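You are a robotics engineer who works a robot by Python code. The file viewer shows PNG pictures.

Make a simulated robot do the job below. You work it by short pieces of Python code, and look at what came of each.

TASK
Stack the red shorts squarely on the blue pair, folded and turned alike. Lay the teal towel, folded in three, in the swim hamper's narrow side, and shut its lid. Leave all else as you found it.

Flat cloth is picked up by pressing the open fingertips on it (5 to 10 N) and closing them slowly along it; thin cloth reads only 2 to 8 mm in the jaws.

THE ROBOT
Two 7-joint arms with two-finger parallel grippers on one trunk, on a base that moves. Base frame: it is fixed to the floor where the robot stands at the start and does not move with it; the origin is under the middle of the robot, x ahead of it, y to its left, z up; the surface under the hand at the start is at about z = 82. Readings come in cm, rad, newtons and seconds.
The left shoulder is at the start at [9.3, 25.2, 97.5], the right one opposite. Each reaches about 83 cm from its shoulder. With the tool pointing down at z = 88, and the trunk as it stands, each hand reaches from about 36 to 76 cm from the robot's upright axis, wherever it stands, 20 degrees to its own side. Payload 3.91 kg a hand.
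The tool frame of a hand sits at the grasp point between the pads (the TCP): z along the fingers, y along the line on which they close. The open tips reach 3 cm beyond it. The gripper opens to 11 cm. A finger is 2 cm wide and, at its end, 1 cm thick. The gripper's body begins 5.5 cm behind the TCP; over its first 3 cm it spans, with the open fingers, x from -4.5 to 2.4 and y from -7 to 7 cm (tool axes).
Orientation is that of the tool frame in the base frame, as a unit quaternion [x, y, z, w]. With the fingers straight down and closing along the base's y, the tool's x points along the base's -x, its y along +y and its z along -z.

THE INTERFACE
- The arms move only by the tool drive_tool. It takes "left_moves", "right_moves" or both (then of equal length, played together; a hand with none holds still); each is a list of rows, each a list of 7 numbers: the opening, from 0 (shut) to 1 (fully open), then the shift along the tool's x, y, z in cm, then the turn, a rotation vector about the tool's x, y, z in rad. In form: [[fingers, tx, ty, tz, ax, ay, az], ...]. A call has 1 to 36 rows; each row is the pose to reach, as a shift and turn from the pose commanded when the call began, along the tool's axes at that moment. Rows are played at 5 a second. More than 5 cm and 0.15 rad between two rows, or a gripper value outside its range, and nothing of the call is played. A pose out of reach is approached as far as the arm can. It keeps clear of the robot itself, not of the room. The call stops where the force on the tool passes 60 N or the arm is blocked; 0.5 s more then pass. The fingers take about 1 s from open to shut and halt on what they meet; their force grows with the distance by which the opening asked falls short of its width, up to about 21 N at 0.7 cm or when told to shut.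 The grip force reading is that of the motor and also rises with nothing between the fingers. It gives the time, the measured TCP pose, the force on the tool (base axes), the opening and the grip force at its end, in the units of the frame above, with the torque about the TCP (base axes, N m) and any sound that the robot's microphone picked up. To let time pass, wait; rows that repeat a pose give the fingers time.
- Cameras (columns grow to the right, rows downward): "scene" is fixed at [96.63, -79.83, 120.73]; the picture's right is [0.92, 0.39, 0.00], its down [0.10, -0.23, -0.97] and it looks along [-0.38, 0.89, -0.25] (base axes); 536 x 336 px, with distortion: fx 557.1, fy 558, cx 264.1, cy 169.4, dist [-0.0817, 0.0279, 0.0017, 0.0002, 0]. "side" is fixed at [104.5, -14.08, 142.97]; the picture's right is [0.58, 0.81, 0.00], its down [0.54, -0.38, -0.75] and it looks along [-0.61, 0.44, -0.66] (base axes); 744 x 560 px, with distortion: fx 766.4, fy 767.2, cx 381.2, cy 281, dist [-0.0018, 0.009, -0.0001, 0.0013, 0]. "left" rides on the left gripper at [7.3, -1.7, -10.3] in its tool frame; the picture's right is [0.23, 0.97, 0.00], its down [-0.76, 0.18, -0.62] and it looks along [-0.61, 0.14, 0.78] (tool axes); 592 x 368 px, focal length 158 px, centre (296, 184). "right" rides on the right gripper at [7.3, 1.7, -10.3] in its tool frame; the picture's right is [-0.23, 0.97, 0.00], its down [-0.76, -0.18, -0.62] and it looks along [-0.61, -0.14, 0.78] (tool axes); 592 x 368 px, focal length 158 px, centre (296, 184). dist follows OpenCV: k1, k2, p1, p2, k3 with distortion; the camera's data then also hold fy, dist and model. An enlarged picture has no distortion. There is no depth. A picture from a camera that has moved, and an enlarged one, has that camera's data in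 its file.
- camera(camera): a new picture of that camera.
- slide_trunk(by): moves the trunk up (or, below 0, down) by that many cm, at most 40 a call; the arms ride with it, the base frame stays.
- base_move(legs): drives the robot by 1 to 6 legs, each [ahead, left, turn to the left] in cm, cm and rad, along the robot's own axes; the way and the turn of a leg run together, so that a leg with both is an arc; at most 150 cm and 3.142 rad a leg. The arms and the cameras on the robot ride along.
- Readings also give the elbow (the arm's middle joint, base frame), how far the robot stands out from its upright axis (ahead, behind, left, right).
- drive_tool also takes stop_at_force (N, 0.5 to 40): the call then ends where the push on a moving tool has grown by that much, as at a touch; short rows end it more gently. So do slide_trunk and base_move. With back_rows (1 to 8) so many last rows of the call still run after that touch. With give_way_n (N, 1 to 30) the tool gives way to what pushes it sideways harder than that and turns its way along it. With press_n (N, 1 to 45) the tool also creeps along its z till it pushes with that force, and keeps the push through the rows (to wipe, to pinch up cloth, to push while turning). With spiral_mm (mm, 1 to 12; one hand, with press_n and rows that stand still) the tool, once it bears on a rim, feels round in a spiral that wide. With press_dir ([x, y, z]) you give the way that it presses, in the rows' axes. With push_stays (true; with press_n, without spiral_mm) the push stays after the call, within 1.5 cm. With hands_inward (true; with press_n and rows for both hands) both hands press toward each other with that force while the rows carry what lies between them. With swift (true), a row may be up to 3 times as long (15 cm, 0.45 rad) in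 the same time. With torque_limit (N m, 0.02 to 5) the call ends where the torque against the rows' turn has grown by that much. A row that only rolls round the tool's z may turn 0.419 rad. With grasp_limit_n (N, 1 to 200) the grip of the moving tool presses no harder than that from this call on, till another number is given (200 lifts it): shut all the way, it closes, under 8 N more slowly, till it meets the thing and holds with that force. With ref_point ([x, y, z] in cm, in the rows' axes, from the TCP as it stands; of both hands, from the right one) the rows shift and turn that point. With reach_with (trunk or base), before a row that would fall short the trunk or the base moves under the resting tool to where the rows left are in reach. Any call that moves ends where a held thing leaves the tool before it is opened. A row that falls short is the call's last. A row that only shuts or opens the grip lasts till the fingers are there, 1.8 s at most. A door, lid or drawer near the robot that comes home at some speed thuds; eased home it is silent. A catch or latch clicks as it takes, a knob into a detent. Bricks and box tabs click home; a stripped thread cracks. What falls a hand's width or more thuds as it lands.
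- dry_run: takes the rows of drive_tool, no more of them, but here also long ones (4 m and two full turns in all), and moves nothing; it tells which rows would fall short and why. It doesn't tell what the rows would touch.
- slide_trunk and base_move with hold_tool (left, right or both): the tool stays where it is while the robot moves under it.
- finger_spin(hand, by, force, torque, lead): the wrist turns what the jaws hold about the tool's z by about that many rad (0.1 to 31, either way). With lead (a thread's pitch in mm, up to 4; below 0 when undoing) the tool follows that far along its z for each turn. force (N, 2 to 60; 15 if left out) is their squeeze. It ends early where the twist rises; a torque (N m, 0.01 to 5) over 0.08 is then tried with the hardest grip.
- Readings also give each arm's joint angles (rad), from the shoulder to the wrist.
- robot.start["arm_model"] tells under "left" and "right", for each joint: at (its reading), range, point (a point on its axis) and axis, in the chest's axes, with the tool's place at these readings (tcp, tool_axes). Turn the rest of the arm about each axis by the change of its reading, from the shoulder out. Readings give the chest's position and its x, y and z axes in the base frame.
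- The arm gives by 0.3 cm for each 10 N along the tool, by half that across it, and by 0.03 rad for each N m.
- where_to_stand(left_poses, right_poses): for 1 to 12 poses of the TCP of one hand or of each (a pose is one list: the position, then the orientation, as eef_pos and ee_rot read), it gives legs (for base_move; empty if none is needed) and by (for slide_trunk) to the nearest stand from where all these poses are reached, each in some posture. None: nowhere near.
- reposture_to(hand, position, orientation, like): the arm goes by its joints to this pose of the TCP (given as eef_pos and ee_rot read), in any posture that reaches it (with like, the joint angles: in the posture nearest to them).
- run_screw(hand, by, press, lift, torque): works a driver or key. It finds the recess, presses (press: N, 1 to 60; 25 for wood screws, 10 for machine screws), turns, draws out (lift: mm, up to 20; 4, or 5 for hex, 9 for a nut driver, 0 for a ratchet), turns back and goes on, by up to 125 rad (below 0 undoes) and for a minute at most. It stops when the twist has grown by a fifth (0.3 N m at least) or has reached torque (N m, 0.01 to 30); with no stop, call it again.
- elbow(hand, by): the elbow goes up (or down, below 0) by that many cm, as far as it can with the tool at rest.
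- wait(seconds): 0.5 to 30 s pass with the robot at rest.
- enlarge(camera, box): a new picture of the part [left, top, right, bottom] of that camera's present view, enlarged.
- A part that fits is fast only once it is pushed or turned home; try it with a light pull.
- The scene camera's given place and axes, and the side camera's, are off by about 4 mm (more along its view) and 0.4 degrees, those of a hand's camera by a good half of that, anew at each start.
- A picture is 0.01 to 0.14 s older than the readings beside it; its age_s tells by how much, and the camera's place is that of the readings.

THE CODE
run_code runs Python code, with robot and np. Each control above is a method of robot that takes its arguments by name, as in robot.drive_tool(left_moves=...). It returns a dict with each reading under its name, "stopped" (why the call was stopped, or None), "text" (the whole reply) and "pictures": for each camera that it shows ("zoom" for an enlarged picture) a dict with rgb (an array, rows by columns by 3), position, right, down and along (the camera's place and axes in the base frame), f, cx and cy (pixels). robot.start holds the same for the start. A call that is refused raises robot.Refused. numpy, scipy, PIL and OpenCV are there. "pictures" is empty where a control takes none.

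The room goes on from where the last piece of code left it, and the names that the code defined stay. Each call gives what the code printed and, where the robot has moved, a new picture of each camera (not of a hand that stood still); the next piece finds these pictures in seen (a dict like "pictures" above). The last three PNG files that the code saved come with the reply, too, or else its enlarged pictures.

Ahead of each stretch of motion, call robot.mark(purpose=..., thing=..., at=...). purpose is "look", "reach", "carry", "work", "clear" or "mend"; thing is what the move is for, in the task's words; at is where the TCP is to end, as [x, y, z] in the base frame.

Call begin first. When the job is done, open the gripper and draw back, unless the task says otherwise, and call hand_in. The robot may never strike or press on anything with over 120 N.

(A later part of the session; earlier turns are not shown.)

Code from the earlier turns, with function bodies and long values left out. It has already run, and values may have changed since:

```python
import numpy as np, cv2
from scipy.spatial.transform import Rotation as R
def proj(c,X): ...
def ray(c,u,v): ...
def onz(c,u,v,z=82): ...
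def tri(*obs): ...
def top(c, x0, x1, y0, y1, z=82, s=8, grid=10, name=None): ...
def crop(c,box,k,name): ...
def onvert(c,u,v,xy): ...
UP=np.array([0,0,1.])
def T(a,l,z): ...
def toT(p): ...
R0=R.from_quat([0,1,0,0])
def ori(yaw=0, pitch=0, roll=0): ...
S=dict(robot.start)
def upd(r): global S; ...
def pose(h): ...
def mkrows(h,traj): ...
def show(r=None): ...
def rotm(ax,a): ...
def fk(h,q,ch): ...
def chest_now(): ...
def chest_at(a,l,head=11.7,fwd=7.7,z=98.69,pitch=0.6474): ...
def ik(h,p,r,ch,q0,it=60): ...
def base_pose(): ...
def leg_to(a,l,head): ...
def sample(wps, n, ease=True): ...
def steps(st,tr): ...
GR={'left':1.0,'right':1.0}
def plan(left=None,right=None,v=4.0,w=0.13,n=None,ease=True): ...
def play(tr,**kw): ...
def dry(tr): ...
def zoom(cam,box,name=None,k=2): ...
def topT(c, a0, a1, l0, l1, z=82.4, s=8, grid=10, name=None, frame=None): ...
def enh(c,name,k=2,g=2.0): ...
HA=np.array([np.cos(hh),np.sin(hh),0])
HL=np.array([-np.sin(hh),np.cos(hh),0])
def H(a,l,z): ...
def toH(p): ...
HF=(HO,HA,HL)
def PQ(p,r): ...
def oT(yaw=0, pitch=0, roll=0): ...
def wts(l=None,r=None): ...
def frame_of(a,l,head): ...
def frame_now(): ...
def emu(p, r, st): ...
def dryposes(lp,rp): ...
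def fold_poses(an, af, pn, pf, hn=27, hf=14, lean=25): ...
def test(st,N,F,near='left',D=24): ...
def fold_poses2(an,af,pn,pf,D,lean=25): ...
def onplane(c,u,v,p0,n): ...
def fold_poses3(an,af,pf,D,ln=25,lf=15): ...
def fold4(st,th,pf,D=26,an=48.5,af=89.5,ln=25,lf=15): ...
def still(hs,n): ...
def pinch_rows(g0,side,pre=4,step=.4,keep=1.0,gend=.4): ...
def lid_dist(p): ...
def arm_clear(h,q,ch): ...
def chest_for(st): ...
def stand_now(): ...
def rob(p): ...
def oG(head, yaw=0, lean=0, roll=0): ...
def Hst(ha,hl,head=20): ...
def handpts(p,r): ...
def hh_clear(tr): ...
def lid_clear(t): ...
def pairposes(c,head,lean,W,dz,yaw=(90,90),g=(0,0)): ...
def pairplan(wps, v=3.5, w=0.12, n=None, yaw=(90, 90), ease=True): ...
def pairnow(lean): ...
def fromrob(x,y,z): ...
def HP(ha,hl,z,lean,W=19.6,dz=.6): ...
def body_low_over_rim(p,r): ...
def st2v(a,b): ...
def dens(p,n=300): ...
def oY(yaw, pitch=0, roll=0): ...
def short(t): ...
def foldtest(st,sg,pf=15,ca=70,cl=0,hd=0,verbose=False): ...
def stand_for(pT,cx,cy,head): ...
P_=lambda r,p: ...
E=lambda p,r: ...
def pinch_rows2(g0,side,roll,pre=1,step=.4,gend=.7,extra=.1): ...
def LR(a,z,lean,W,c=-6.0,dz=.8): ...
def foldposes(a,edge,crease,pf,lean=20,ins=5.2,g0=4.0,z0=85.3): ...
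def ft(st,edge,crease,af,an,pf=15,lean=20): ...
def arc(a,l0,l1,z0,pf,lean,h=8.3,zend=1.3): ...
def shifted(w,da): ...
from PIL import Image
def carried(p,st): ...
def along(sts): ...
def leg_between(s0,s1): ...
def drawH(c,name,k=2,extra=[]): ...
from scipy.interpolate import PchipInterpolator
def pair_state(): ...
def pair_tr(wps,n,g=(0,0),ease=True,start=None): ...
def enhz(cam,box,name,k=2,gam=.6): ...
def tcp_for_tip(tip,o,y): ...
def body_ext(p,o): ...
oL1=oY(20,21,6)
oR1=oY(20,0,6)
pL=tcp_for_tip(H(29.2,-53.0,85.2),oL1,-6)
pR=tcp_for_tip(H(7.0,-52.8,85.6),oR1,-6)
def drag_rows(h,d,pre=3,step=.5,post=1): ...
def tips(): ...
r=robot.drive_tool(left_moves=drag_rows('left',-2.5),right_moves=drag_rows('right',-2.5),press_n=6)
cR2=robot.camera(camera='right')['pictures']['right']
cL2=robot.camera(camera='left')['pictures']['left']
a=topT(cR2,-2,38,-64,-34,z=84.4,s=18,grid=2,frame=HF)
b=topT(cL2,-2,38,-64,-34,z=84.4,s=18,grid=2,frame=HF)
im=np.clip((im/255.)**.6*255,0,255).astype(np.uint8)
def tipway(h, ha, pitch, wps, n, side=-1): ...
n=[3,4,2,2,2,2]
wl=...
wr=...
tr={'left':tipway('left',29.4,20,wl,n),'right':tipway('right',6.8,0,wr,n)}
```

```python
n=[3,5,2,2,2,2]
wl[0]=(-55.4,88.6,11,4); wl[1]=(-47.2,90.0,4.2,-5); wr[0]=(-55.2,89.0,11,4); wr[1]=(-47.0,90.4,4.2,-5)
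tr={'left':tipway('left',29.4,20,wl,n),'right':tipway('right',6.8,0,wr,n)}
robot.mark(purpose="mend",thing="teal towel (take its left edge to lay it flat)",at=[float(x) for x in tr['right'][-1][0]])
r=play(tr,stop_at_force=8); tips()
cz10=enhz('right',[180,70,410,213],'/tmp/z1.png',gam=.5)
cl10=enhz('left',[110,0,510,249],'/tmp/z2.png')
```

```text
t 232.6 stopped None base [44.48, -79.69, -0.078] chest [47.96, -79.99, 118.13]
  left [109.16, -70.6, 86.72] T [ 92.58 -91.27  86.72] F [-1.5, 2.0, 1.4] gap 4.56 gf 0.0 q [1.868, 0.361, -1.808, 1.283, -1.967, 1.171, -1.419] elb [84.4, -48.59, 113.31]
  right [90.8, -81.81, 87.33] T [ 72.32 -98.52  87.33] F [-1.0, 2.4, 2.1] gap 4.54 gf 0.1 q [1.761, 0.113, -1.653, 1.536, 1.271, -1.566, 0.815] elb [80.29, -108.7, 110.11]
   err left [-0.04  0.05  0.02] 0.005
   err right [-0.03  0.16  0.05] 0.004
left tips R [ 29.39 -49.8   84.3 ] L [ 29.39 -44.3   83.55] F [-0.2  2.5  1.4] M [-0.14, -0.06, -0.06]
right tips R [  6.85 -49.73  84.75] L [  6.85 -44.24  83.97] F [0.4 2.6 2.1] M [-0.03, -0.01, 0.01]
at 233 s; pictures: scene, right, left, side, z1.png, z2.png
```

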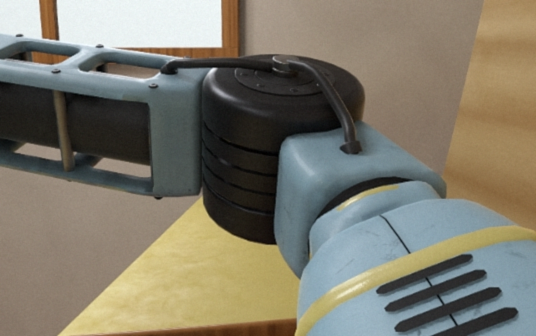

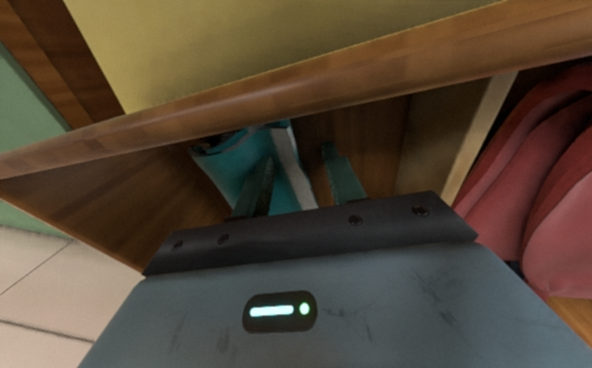

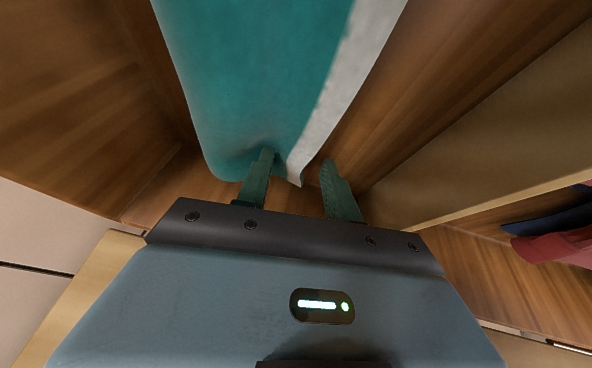

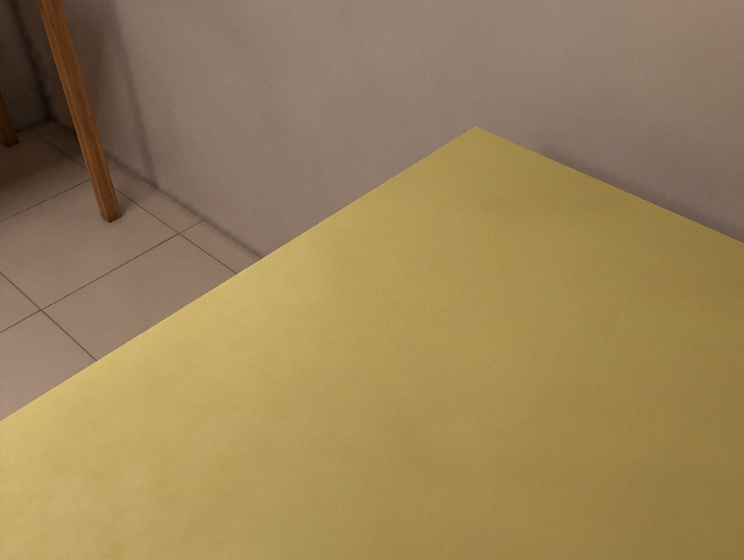

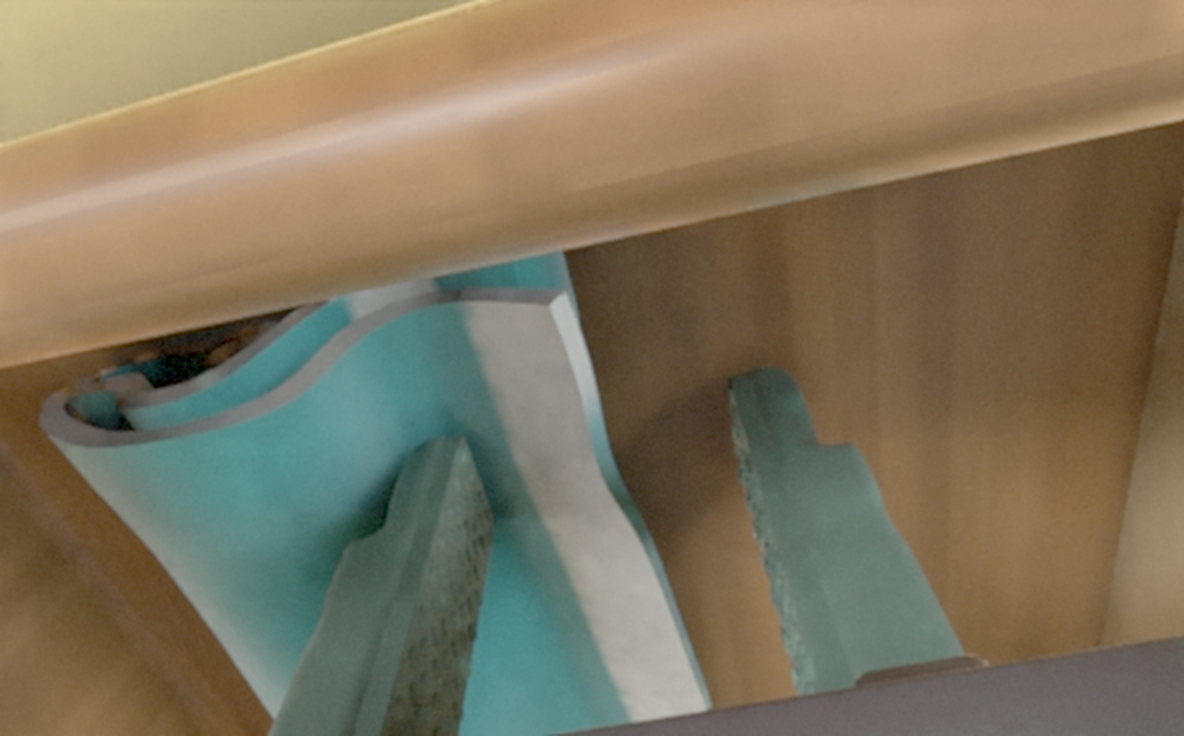

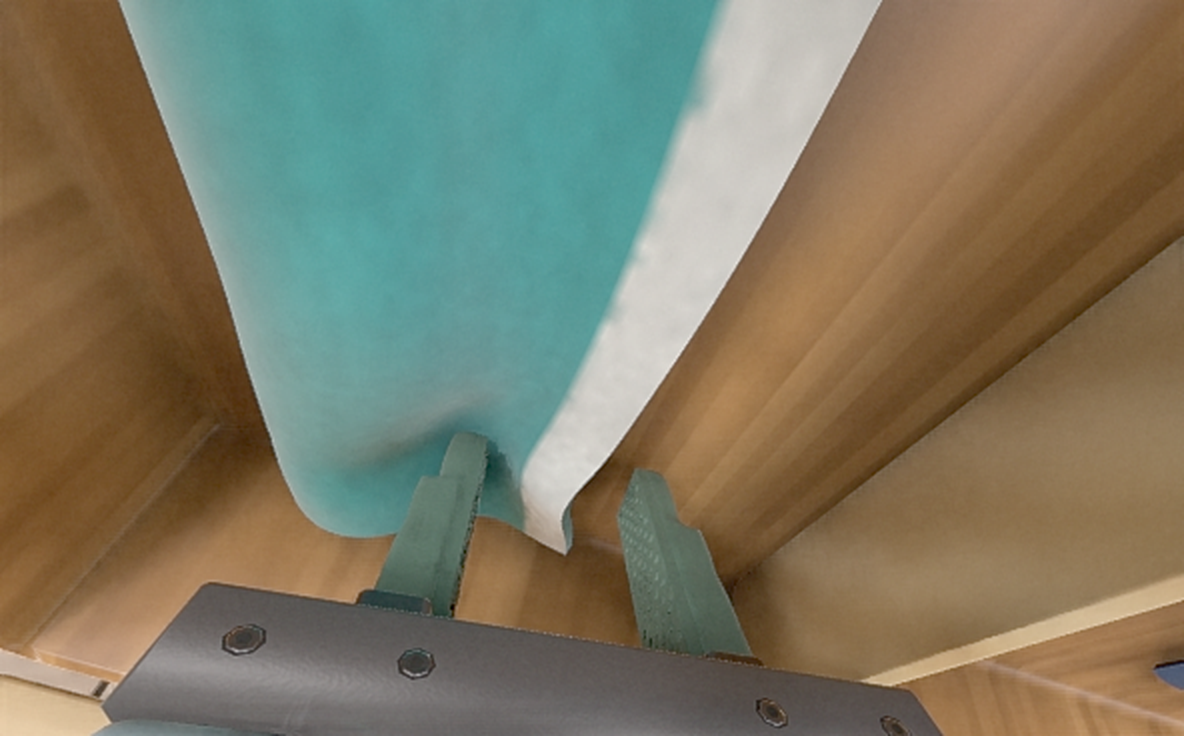

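```python
def edge_rows(h,pitch,pre=5):
    p,o=pose(h); g0=4.56; tip=p+o.apply([0,-(g0/2+.5),3]); out=[(p,o,g0/11)]*pre
    for g in [4.2,3.8,3.4,3.0,2.6,2.2,1.8,1.4,1.0,.5,0,0,0]:
        ge=max(g,.9); roll=-min(19,np.degrees(np.arcsin(.77/(ge+1))))
        oo=oY(20,pitch,roll); out.append((tcp_for_tip(tip,oo,-(ge/2+.5)),oo,g/11))
    return out
eL,eR=edge_rows('left',20),edge_rows('right',0)
print(toH(eL[-1][0]),toH(eL[-1][0]+eL[-1][1].apply([2.4,7,-5.5])),toH(eR[-1][0]))
r=play({'left':eL,'right':eR},press_n=6); tips()
cz11=enhz('right',[180,70,410,213],'/tmp/z1.png',gam=.5)
cl11=enhz('left',[170,60,430,222],'/tmp/z2.png')
```

```text
[ 28.37 -47.99  86.66] [ 24.23 -39.95  88.49] [  6.85 -47.86  87.28]
t 241.3 stopped None base [44.48, -79.69, -0.078] chest [47.89, -79.99, 118.12]
  left [110.05, -71.65, 86.26] T [ 93.23 -92.48  86.26] F [-4.2, 2.2, 4.0] gap 0.74 gf 11.0 q [1.824, 0.421, -1.775, 1.337, -2.061, 1.0, -1.328] elb [83.79, -46.71, 112.1]
  right [91.42, -82.9, 87.07] T [ 72.71 -99.72  87.07] F [-1.3, 4.8, 5.2] gap 0.83 gf 11.8 q [1.789, 0.066, -1.724, 1.527, 1.18, -1.644, 0.867] elb [80.49, -107.19, 110.77]
   err left [ 0.2   0.07 -0.4 ] 0.006
   err right [-0.05  0.03 -0.21] 0.008
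left tips R [ 29.59 -49.76  83.87] L [ 29.59 -48.11  83.31] F [-2.4  4.1  4. ] M [-0.08, -0.04, -0.06]
right tips R [  6.82 -49.64  84.52] L [  6.82 -47.9   83.93] F [1.4 4.8 5.2] M [0.09, 0.03, 0.03]
at 241 s; pictures: scene, right, left, side, z1.png, z2.png
```

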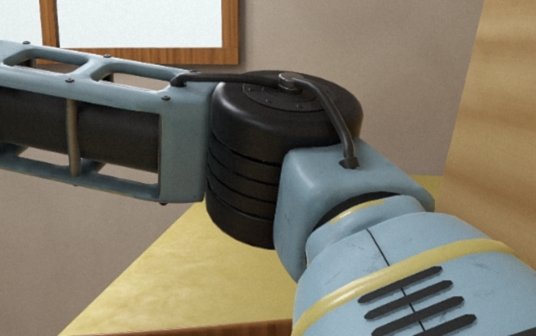

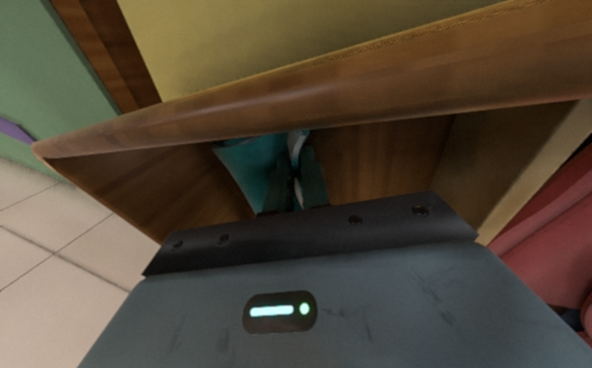

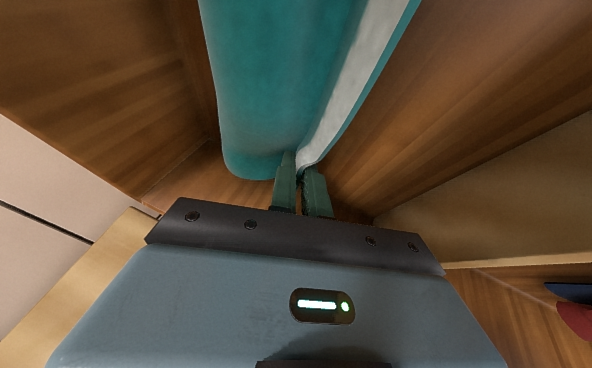

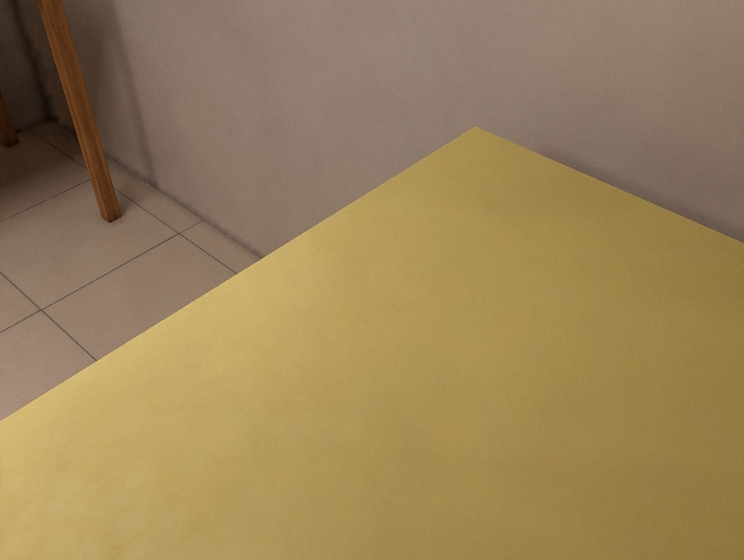

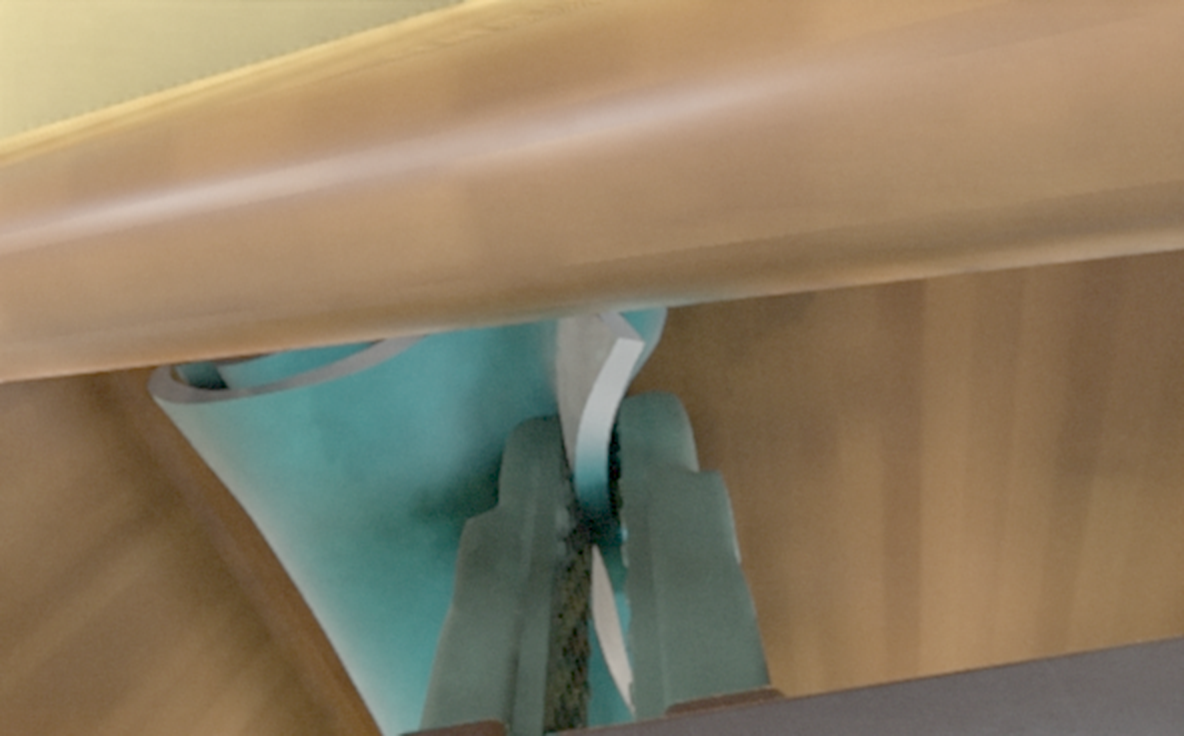

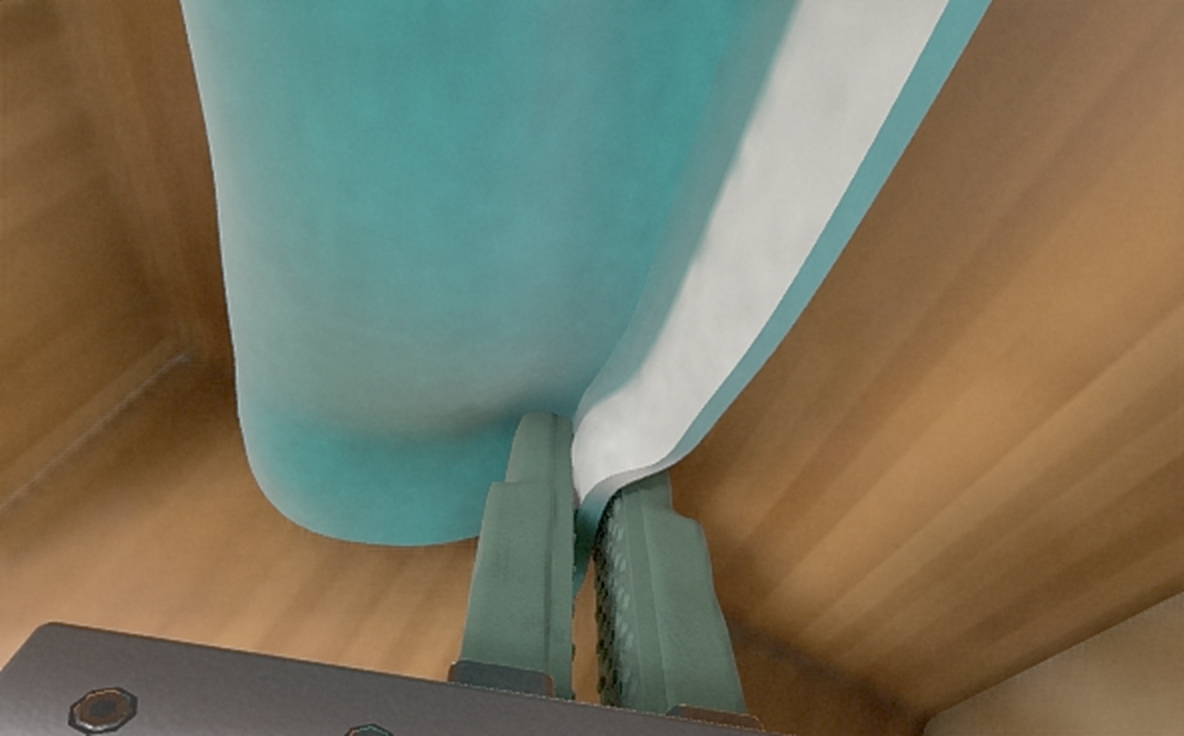

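```python
robot.mark(purpose="mend",thing="teal towel (hang it out and lay it flat in the narrow side)",at=[float(x) for x in H(6.8,-42,88)])
pl,rl=pose('left'); pr,rr=pose('right')
oL2=oY(20,20,-19); oR2=oY(20,0,-19)
tr=plan(left=[(H(28.5,-48.6,93.8),oL2,0)],right=[(H(6.7,-48.5,94.5),oR2,0)],v=1.8)
r=play(tr); tips()
cz12=enhz('right',[170,60,420,215],'/tmp/z1.png',gam=.5)
cl12=enhz('left',[110,0,510,249],'/tmp/z2.png')
```

```text
t 242.9 stopped None base [44.48, -79.7, -0.078] chest [48.0, -80.04, 118.11]
  left [110.36, -72.29, 93.5] T [ 93.41 -93.17  93.5 ] F [-1.2, 0.5, 0.3] gap 0.69 gf 10.3 q [1.932, 0.442, -1.721, 1.407, -1.988, 1.11, -1.351] elb [83.98, -45.99, 115.62]
  right [91.82, -83.72, 94.18] T [  72.93 -100.6    94.18] F [0.5, 0.0, -0.3] gap 0.71 gf 9.9 q [1.887, 0.096, -1.627, 1.587, 1.272, -1.766, 0.846] elb [81.01, -108.19, 114.3]
   err left [ 0.07 -0.12 -0.3 ] 0.004
   err right [ 0.13 -0.18 -0.32] 0.008
left tips R [ 29.54 -50.46  91.12] L [ 29.54 -48.86  90.56] F [-0.8  1.1  0.3] M [-0.05, -0.08, -0.03]
right tips R [  6.7  -50.51  91.63] L [  6.7  -48.9   91.07] F [ 0.4 -0.3 -0.3] M [0.03, 0.04, -0.01]
at 243 s; pictures: scene, right, left, side, z1.png, z2.png
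```

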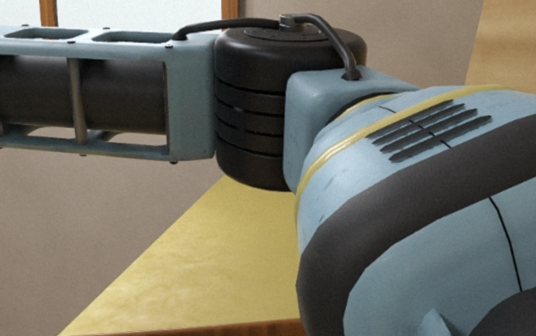

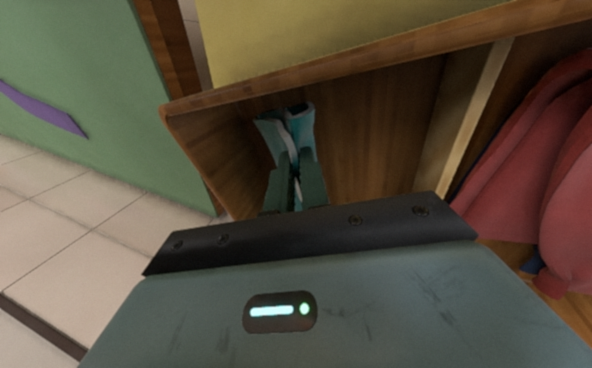

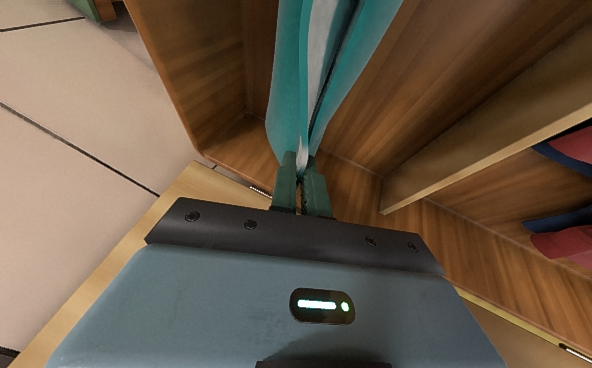

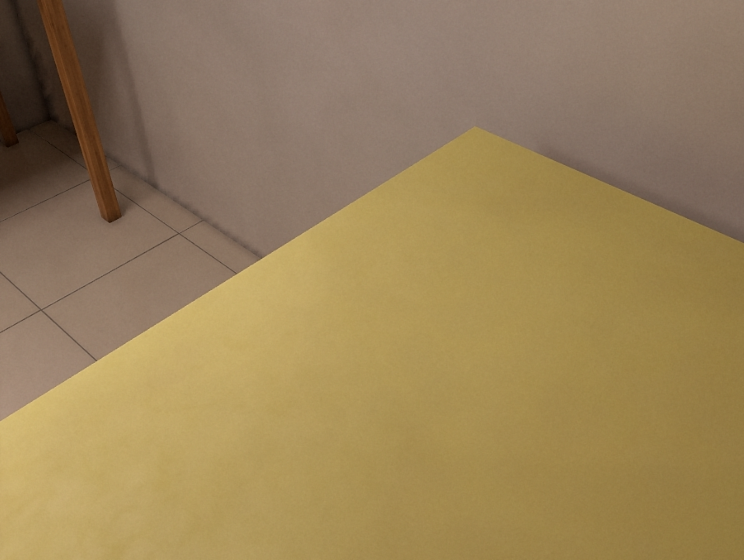

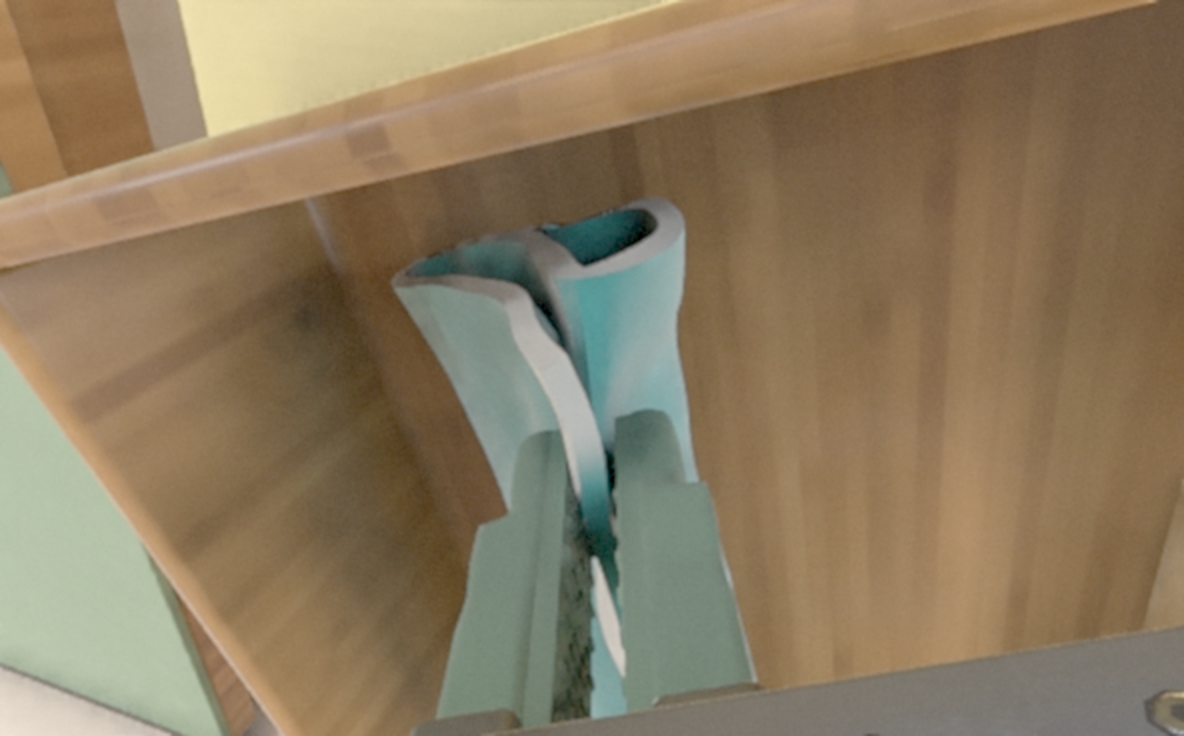

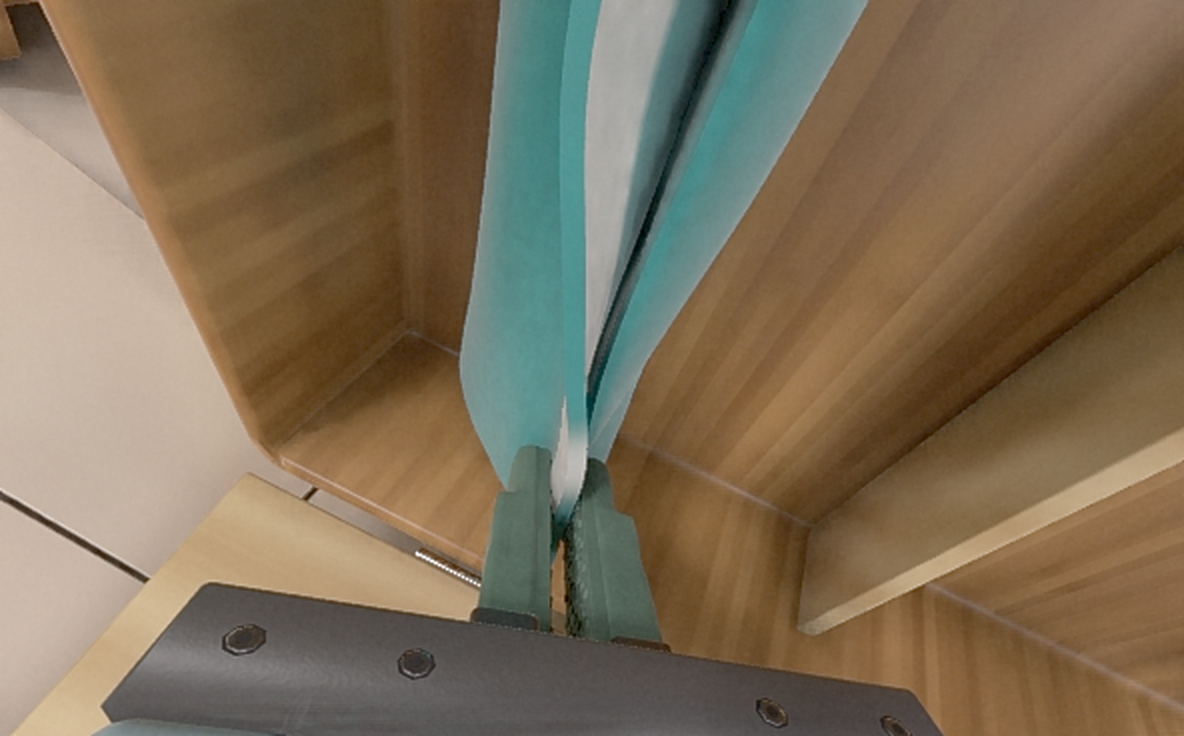

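```python
tr=plan(left=[(H(28.5,-50.0,99.5),oL2,0),(H(28.5,-54.6,102.3),oL2,0)],right=[(H(6.7,-49.9,100.2),oR2,0),(H(6.7,-54.5,103.0),oR2,0)],v=1.9)
d=dry(tr); print(d[:300])
if d.startswith('every'):
    r=play(tr); tips()
    cz13=enhz('right',[190,70,400,200],'/tmp/z1.png',gam=.5)
    cl13=enhz('left',[110,0,510,249],'/tmp/z2.png')
```

```text
every row is in reach
t 245.1 stopped None base [44.48, -79.7, -0.078] chest [47.99, -80.04, 118.15]
  left [113.4, -77.3, 102.35] T [ 95.37 -98.69 102.35] F [-1.3, 0.5, 0.1] gap 0.69 gf 10.0 q [2.044, 0.262, -1.642, 1.161, -1.843, 1.222, -1.494] elb [84.99, -51.99, 119.6]
  right [94.79, -88.65, 102.96] T [  74.84 -106.03  102.96] F [0.3, 0.1, -0.5] gap 0.71 gf 9.8 q [2.122, 0.215, -1.653, 1.597, 1.468, -1.742, 0.723] elb [80.2, -112.1, 122.11]
   err left [-0.04 -0.02  0.05] 0.009
   err right [-0.05 -0.   -0.04] 0.004
left tips R [ 29.48 -56.32  99.97] L [ 29.49 -54.73  99.41] F [-0.8  1.1  0.1] M [-0.04, -0.08, -0.03]
right tips R [  6.67 -56.26 100.4 ] L [  6.66 -54.65  99.85] F [ 0.3 -0.1 -0.5] M [0.02, 0.03, 0.0]
at 246 s; pictures: scene, right, left, side, z1.png, z2.png
```

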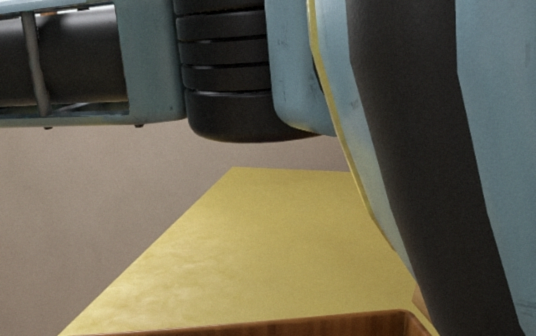

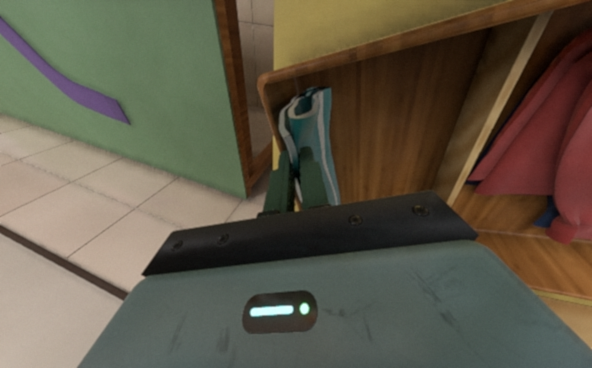

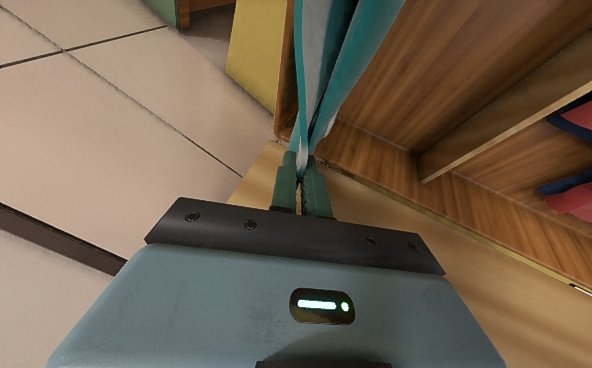

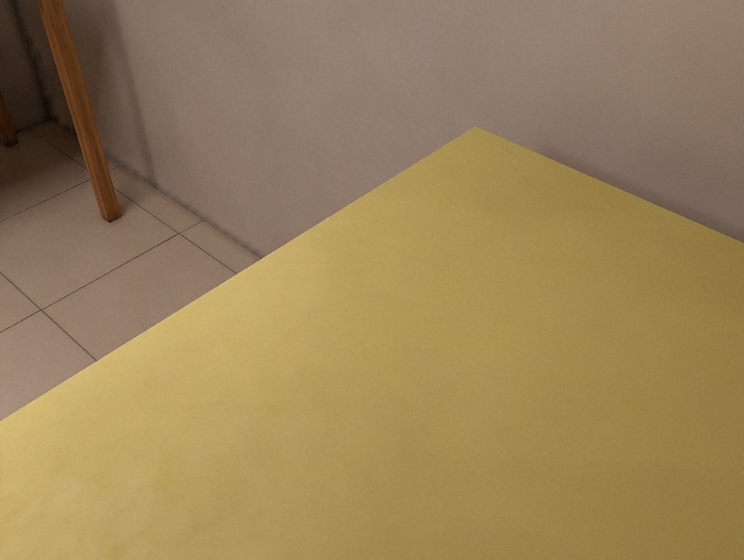

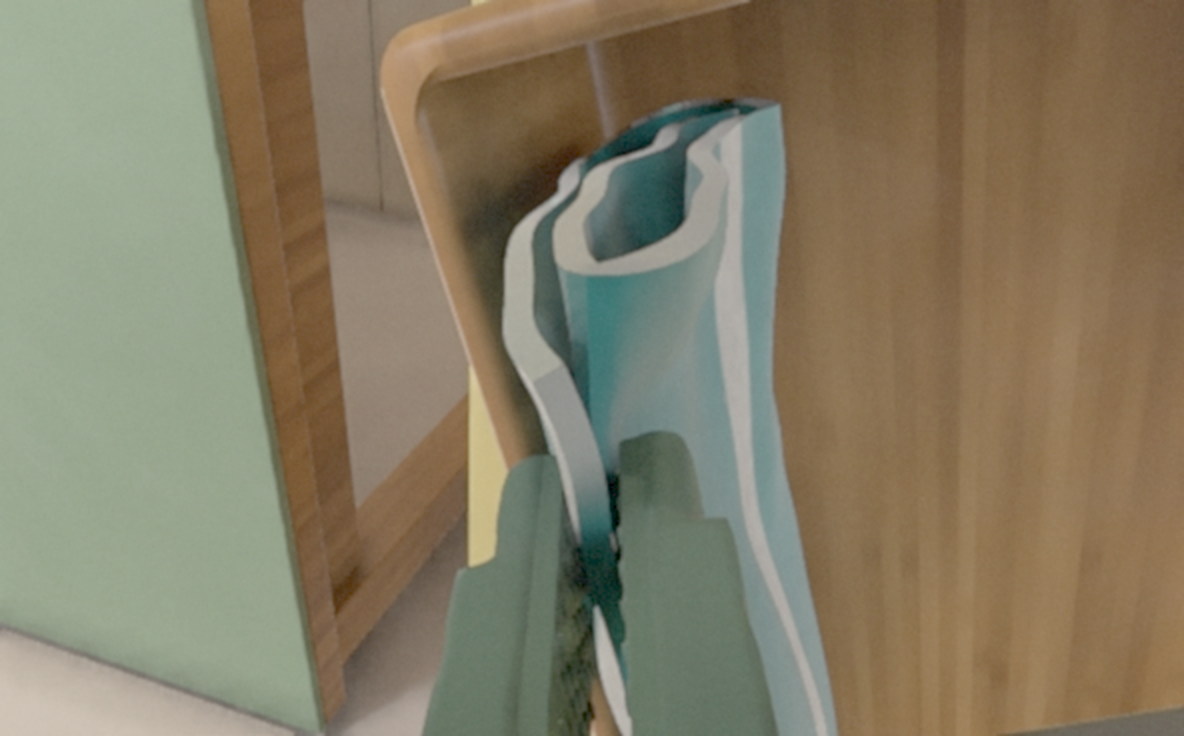

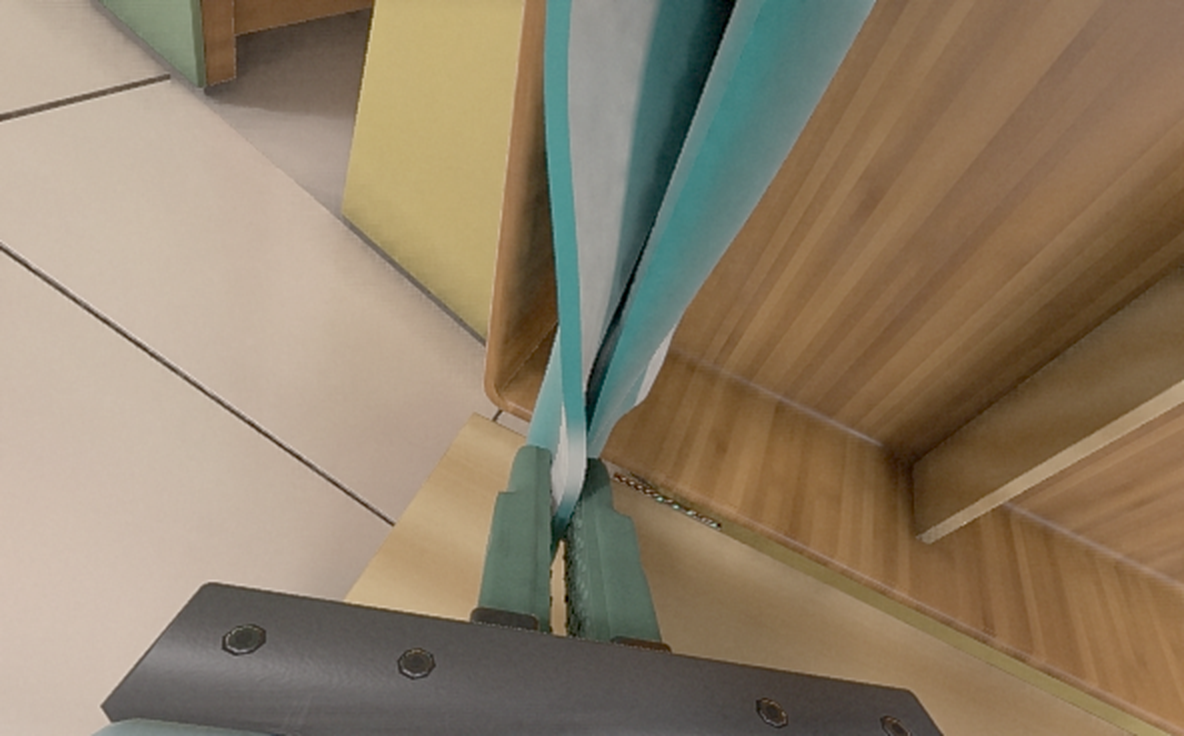

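```python
for nm,(u,v) in [('lower left',(780,105)),('lower',(715,100)),('lower2',(660,112)),('flap',(580,160)),('flap top',(520,230)),('loop top',(590,272)),('mid edge',(737,115))]:
    print(nm,[toH(onz(cz13,u/2,v/2,z)).round(1).tolist() for z in (83.6,85,87,90,95,100)])
for nm,(u,v) in [('far lower',(638,405)),('far lower2',(680,320))]:
    print(nm,[toH(onz(cl13,u/2,v/2,z)).round(1).tolist() for z in (83.6,85,87,90,95)])
_=enhz('right',[270,75,350,125],'/tmp/z1.png',gam=.45)
```

```text
lower left [[4.2, -55.0, 83.6], [4.0, -54.7, 85.0], [3.6, -54.3, 87.0], [3.1, -53.8, 90.0], [2.3, -52.8, 95.0], [1.5, -51.8, 100.0]]
lower [[3.8, -56.8, 83.6], [3.6, -56.4, 85.0], [3.3, -55.9, 87.0], [2.8, -55.2, 90.0], [2.0, -53.9, 95.0], [1.3, -52.6, 100.0]]
lower2 [[3.8, -58.4, 83.6], [3.6, -58.0, 85.0], [3.3, -57.4, 87.0], [2.8, -56.4, 90.0], [2.0, -54.8, 95.0], [1.3, -53.3, 100.0]]
flap [[4.6, -61.2, 83.6], [4.4, -60.6, 85.0], [4.0, -59.8, 87.0], [3.5, -58.6, 90.0], [2.6, -56.5, 95.0], [1.6, -54.4, 100.0]]
flap top [[6.4, -63.8, 83.6], [6.0, -63.1, 85.0], [5.5, -62.1, 87.0], [4.8, -60.6, 90.0], [3.6, -58.1, 95.0], [2.4, -55.6, 100.0]]
loop top [[8.0, -61.7, 83.6], [7.6, -61.1, 85.0], [7.0, -60.2, 87.0], [6.0, -59.0, 90.0], [4.6, -56.8, 95.0], [3.0, -54.7, 100.0]]
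mid edge [[4.3, -56.2, 83.6], [4.0, -55.9, 85.0], [3.7, -55.4, 87.0], [3.2, -54.7, 90.0], [2.3, -53.5, 95.0], [1.5, -52.3, 100.0]]
far lower [[38.5, -54.1, 83.6], [37.4, -54.0, 85.0], [35.8, -54.0, 87.0], [33.5, -54.0, 90.0], [29.6, -54.0, 95.0]]
far lower2 [[32.2, -54.0, 83.6], [31.4, -54.0, 85.0], [30.4, -54.0, 87.0], [28.7, -54.0, 90.0], [26.0, -53.9, 95.0]]
at 246 s; pictures: z1.png
```

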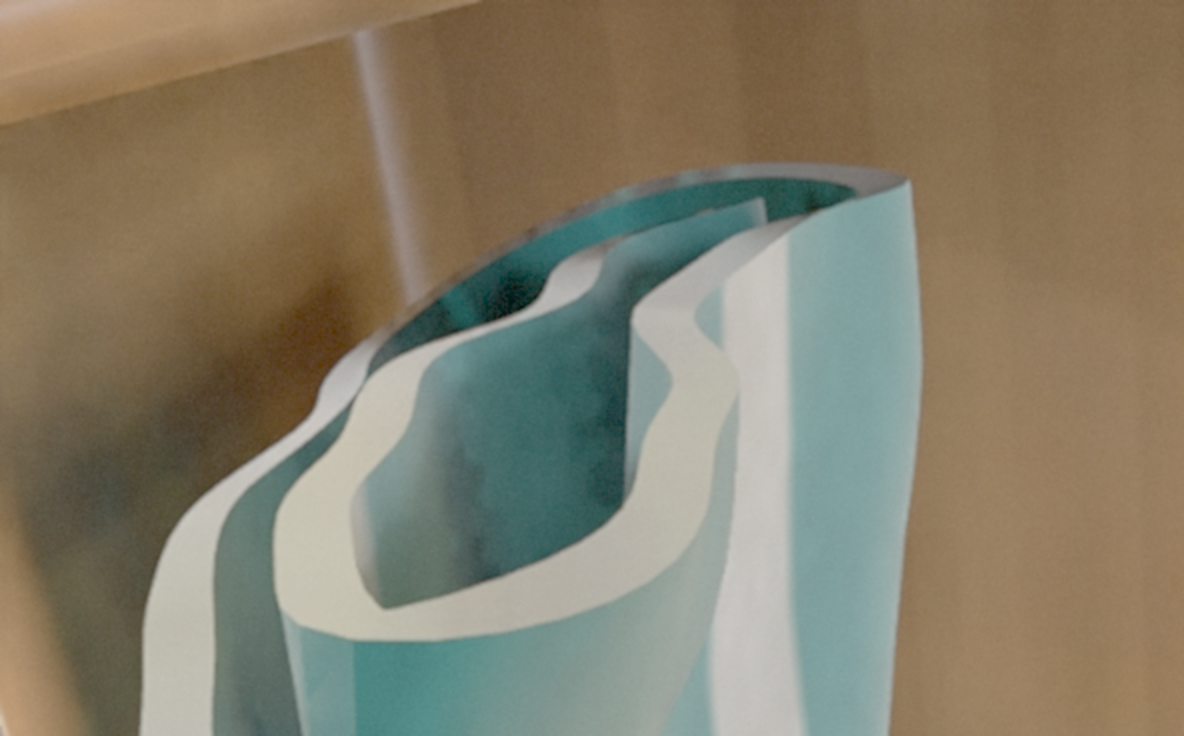

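```python
def layway(h,ha,pitch,dz,wps,n,g=0):
    p,o=pose(h); t0=toH(p+o.apply([0,0,3]))
    e=(R.from_euler('z',31.7,degrees=True).inv()*o*R0.inv()).as_euler('XYZ',degrees=True)
    W=np.array([[t0[1],t0[2],e[0],t0[0]]]+[[w[0],w[1]+dz,w[2],ha] for w in wps],float)
    f=PchipInterpolator(np.r_[0,np.cumsum(n)],W); out=[]
    for k in range(1,sum(n)+1):
        x=f(k); oo=oY(20,pitch,x[2]); out.append((tcp_for_tip(H(x[3],x[0],x[1]),oo,0),oo,g))
    return out
x0=-57.2; F=83.1
w=[(x0+.5,F+15.0,-19),(x0+2.3,F+13.0,-19),(x0+5.2,F+11.1,-19),(x0+8.6,F+8.3,-18),(x0+11.4,F+5.2,-16),(x0+13.1,F+2.7,-13),(x0+13.8,F+1.8,-12)]
n=[3,2,2,3,3,2,2]
tr={'left':layway('left',29.3,20,0,w,n),'right':layway('right',6.5,0,.45,w,n)}
for h in tr:
    p,o,g=tr[h][-1]; print(h,toH(p),'body',toH(p+o.apply([2.4,7,-5.5])),'Lup',toH(p+o.apply([0,1.3+1.8,-1.5])))
print(min(toH(p+o.apply([2.4,7,-5.5]))[2] for p,o,g in tr['left']))
d=dry(tr); print(d[:300])
if d.startswith('every'):
    r=play(tr); tips()
    cz14=enhz('right',[130,60,420,240],'/tmp/z1.png',gam=.5)
    cl14=enhz('left',[60,0,460,249],'/tmp/z2.png')
```

```text
left [ 28.27 -42.81  87.66] body [ 24.14 -35.06  90.45] Lup [ 27.76 -39.49  88.39]
right [  6.5  -42.78  88.28] body [  4.1  -34.79  92.21] Lup [  6.5  -39.43  89.11]
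90.45
every row is in reach
t 249.8 stopped None base [44.48, -79.7, -0.078] chest [48.0, -80.05, 118.11]
  left [107.06, -67.36, 87.68] T [ 91.18 -87.67  87.68] F [-0.8, 0.3, 0.4] gap 0.69 gf 9.5 q [1.885, 0.532, -1.806, 1.503, -2.023, 1.126, -1.333] elb [82.91, -43.1, 114.0]
  right [88.56, -78.71, 88.33] T [ 70.76 -95.03  88.33] F [0.5, -0.3, -0.1] gap 0.7 gf 9.8 q [1.861, 0.003, -1.759, 1.552, 1.332, -1.55, 0.956] elb [81.01, -105.1, 112.99]
   err left [0.01 0.01 0.02] 0.011
   err right [0.05 0.07 0.05] 0.009
left tips R [ 29.29 -44.22  85.09] L [ 29.28 -42.57  84.74] F [-0.5  0.7  0.4] M [-0.09, -0.1, -0.03]
right tips R [  6.59 -44.2   85.57] L [  6.6  -42.54  85.22] F [ 0.3 -0.5 -0.1] M [-0.05, -0.01, 0.0]
at 250 s; pictures: scene, right, left, side, z1.png, z2.png
```

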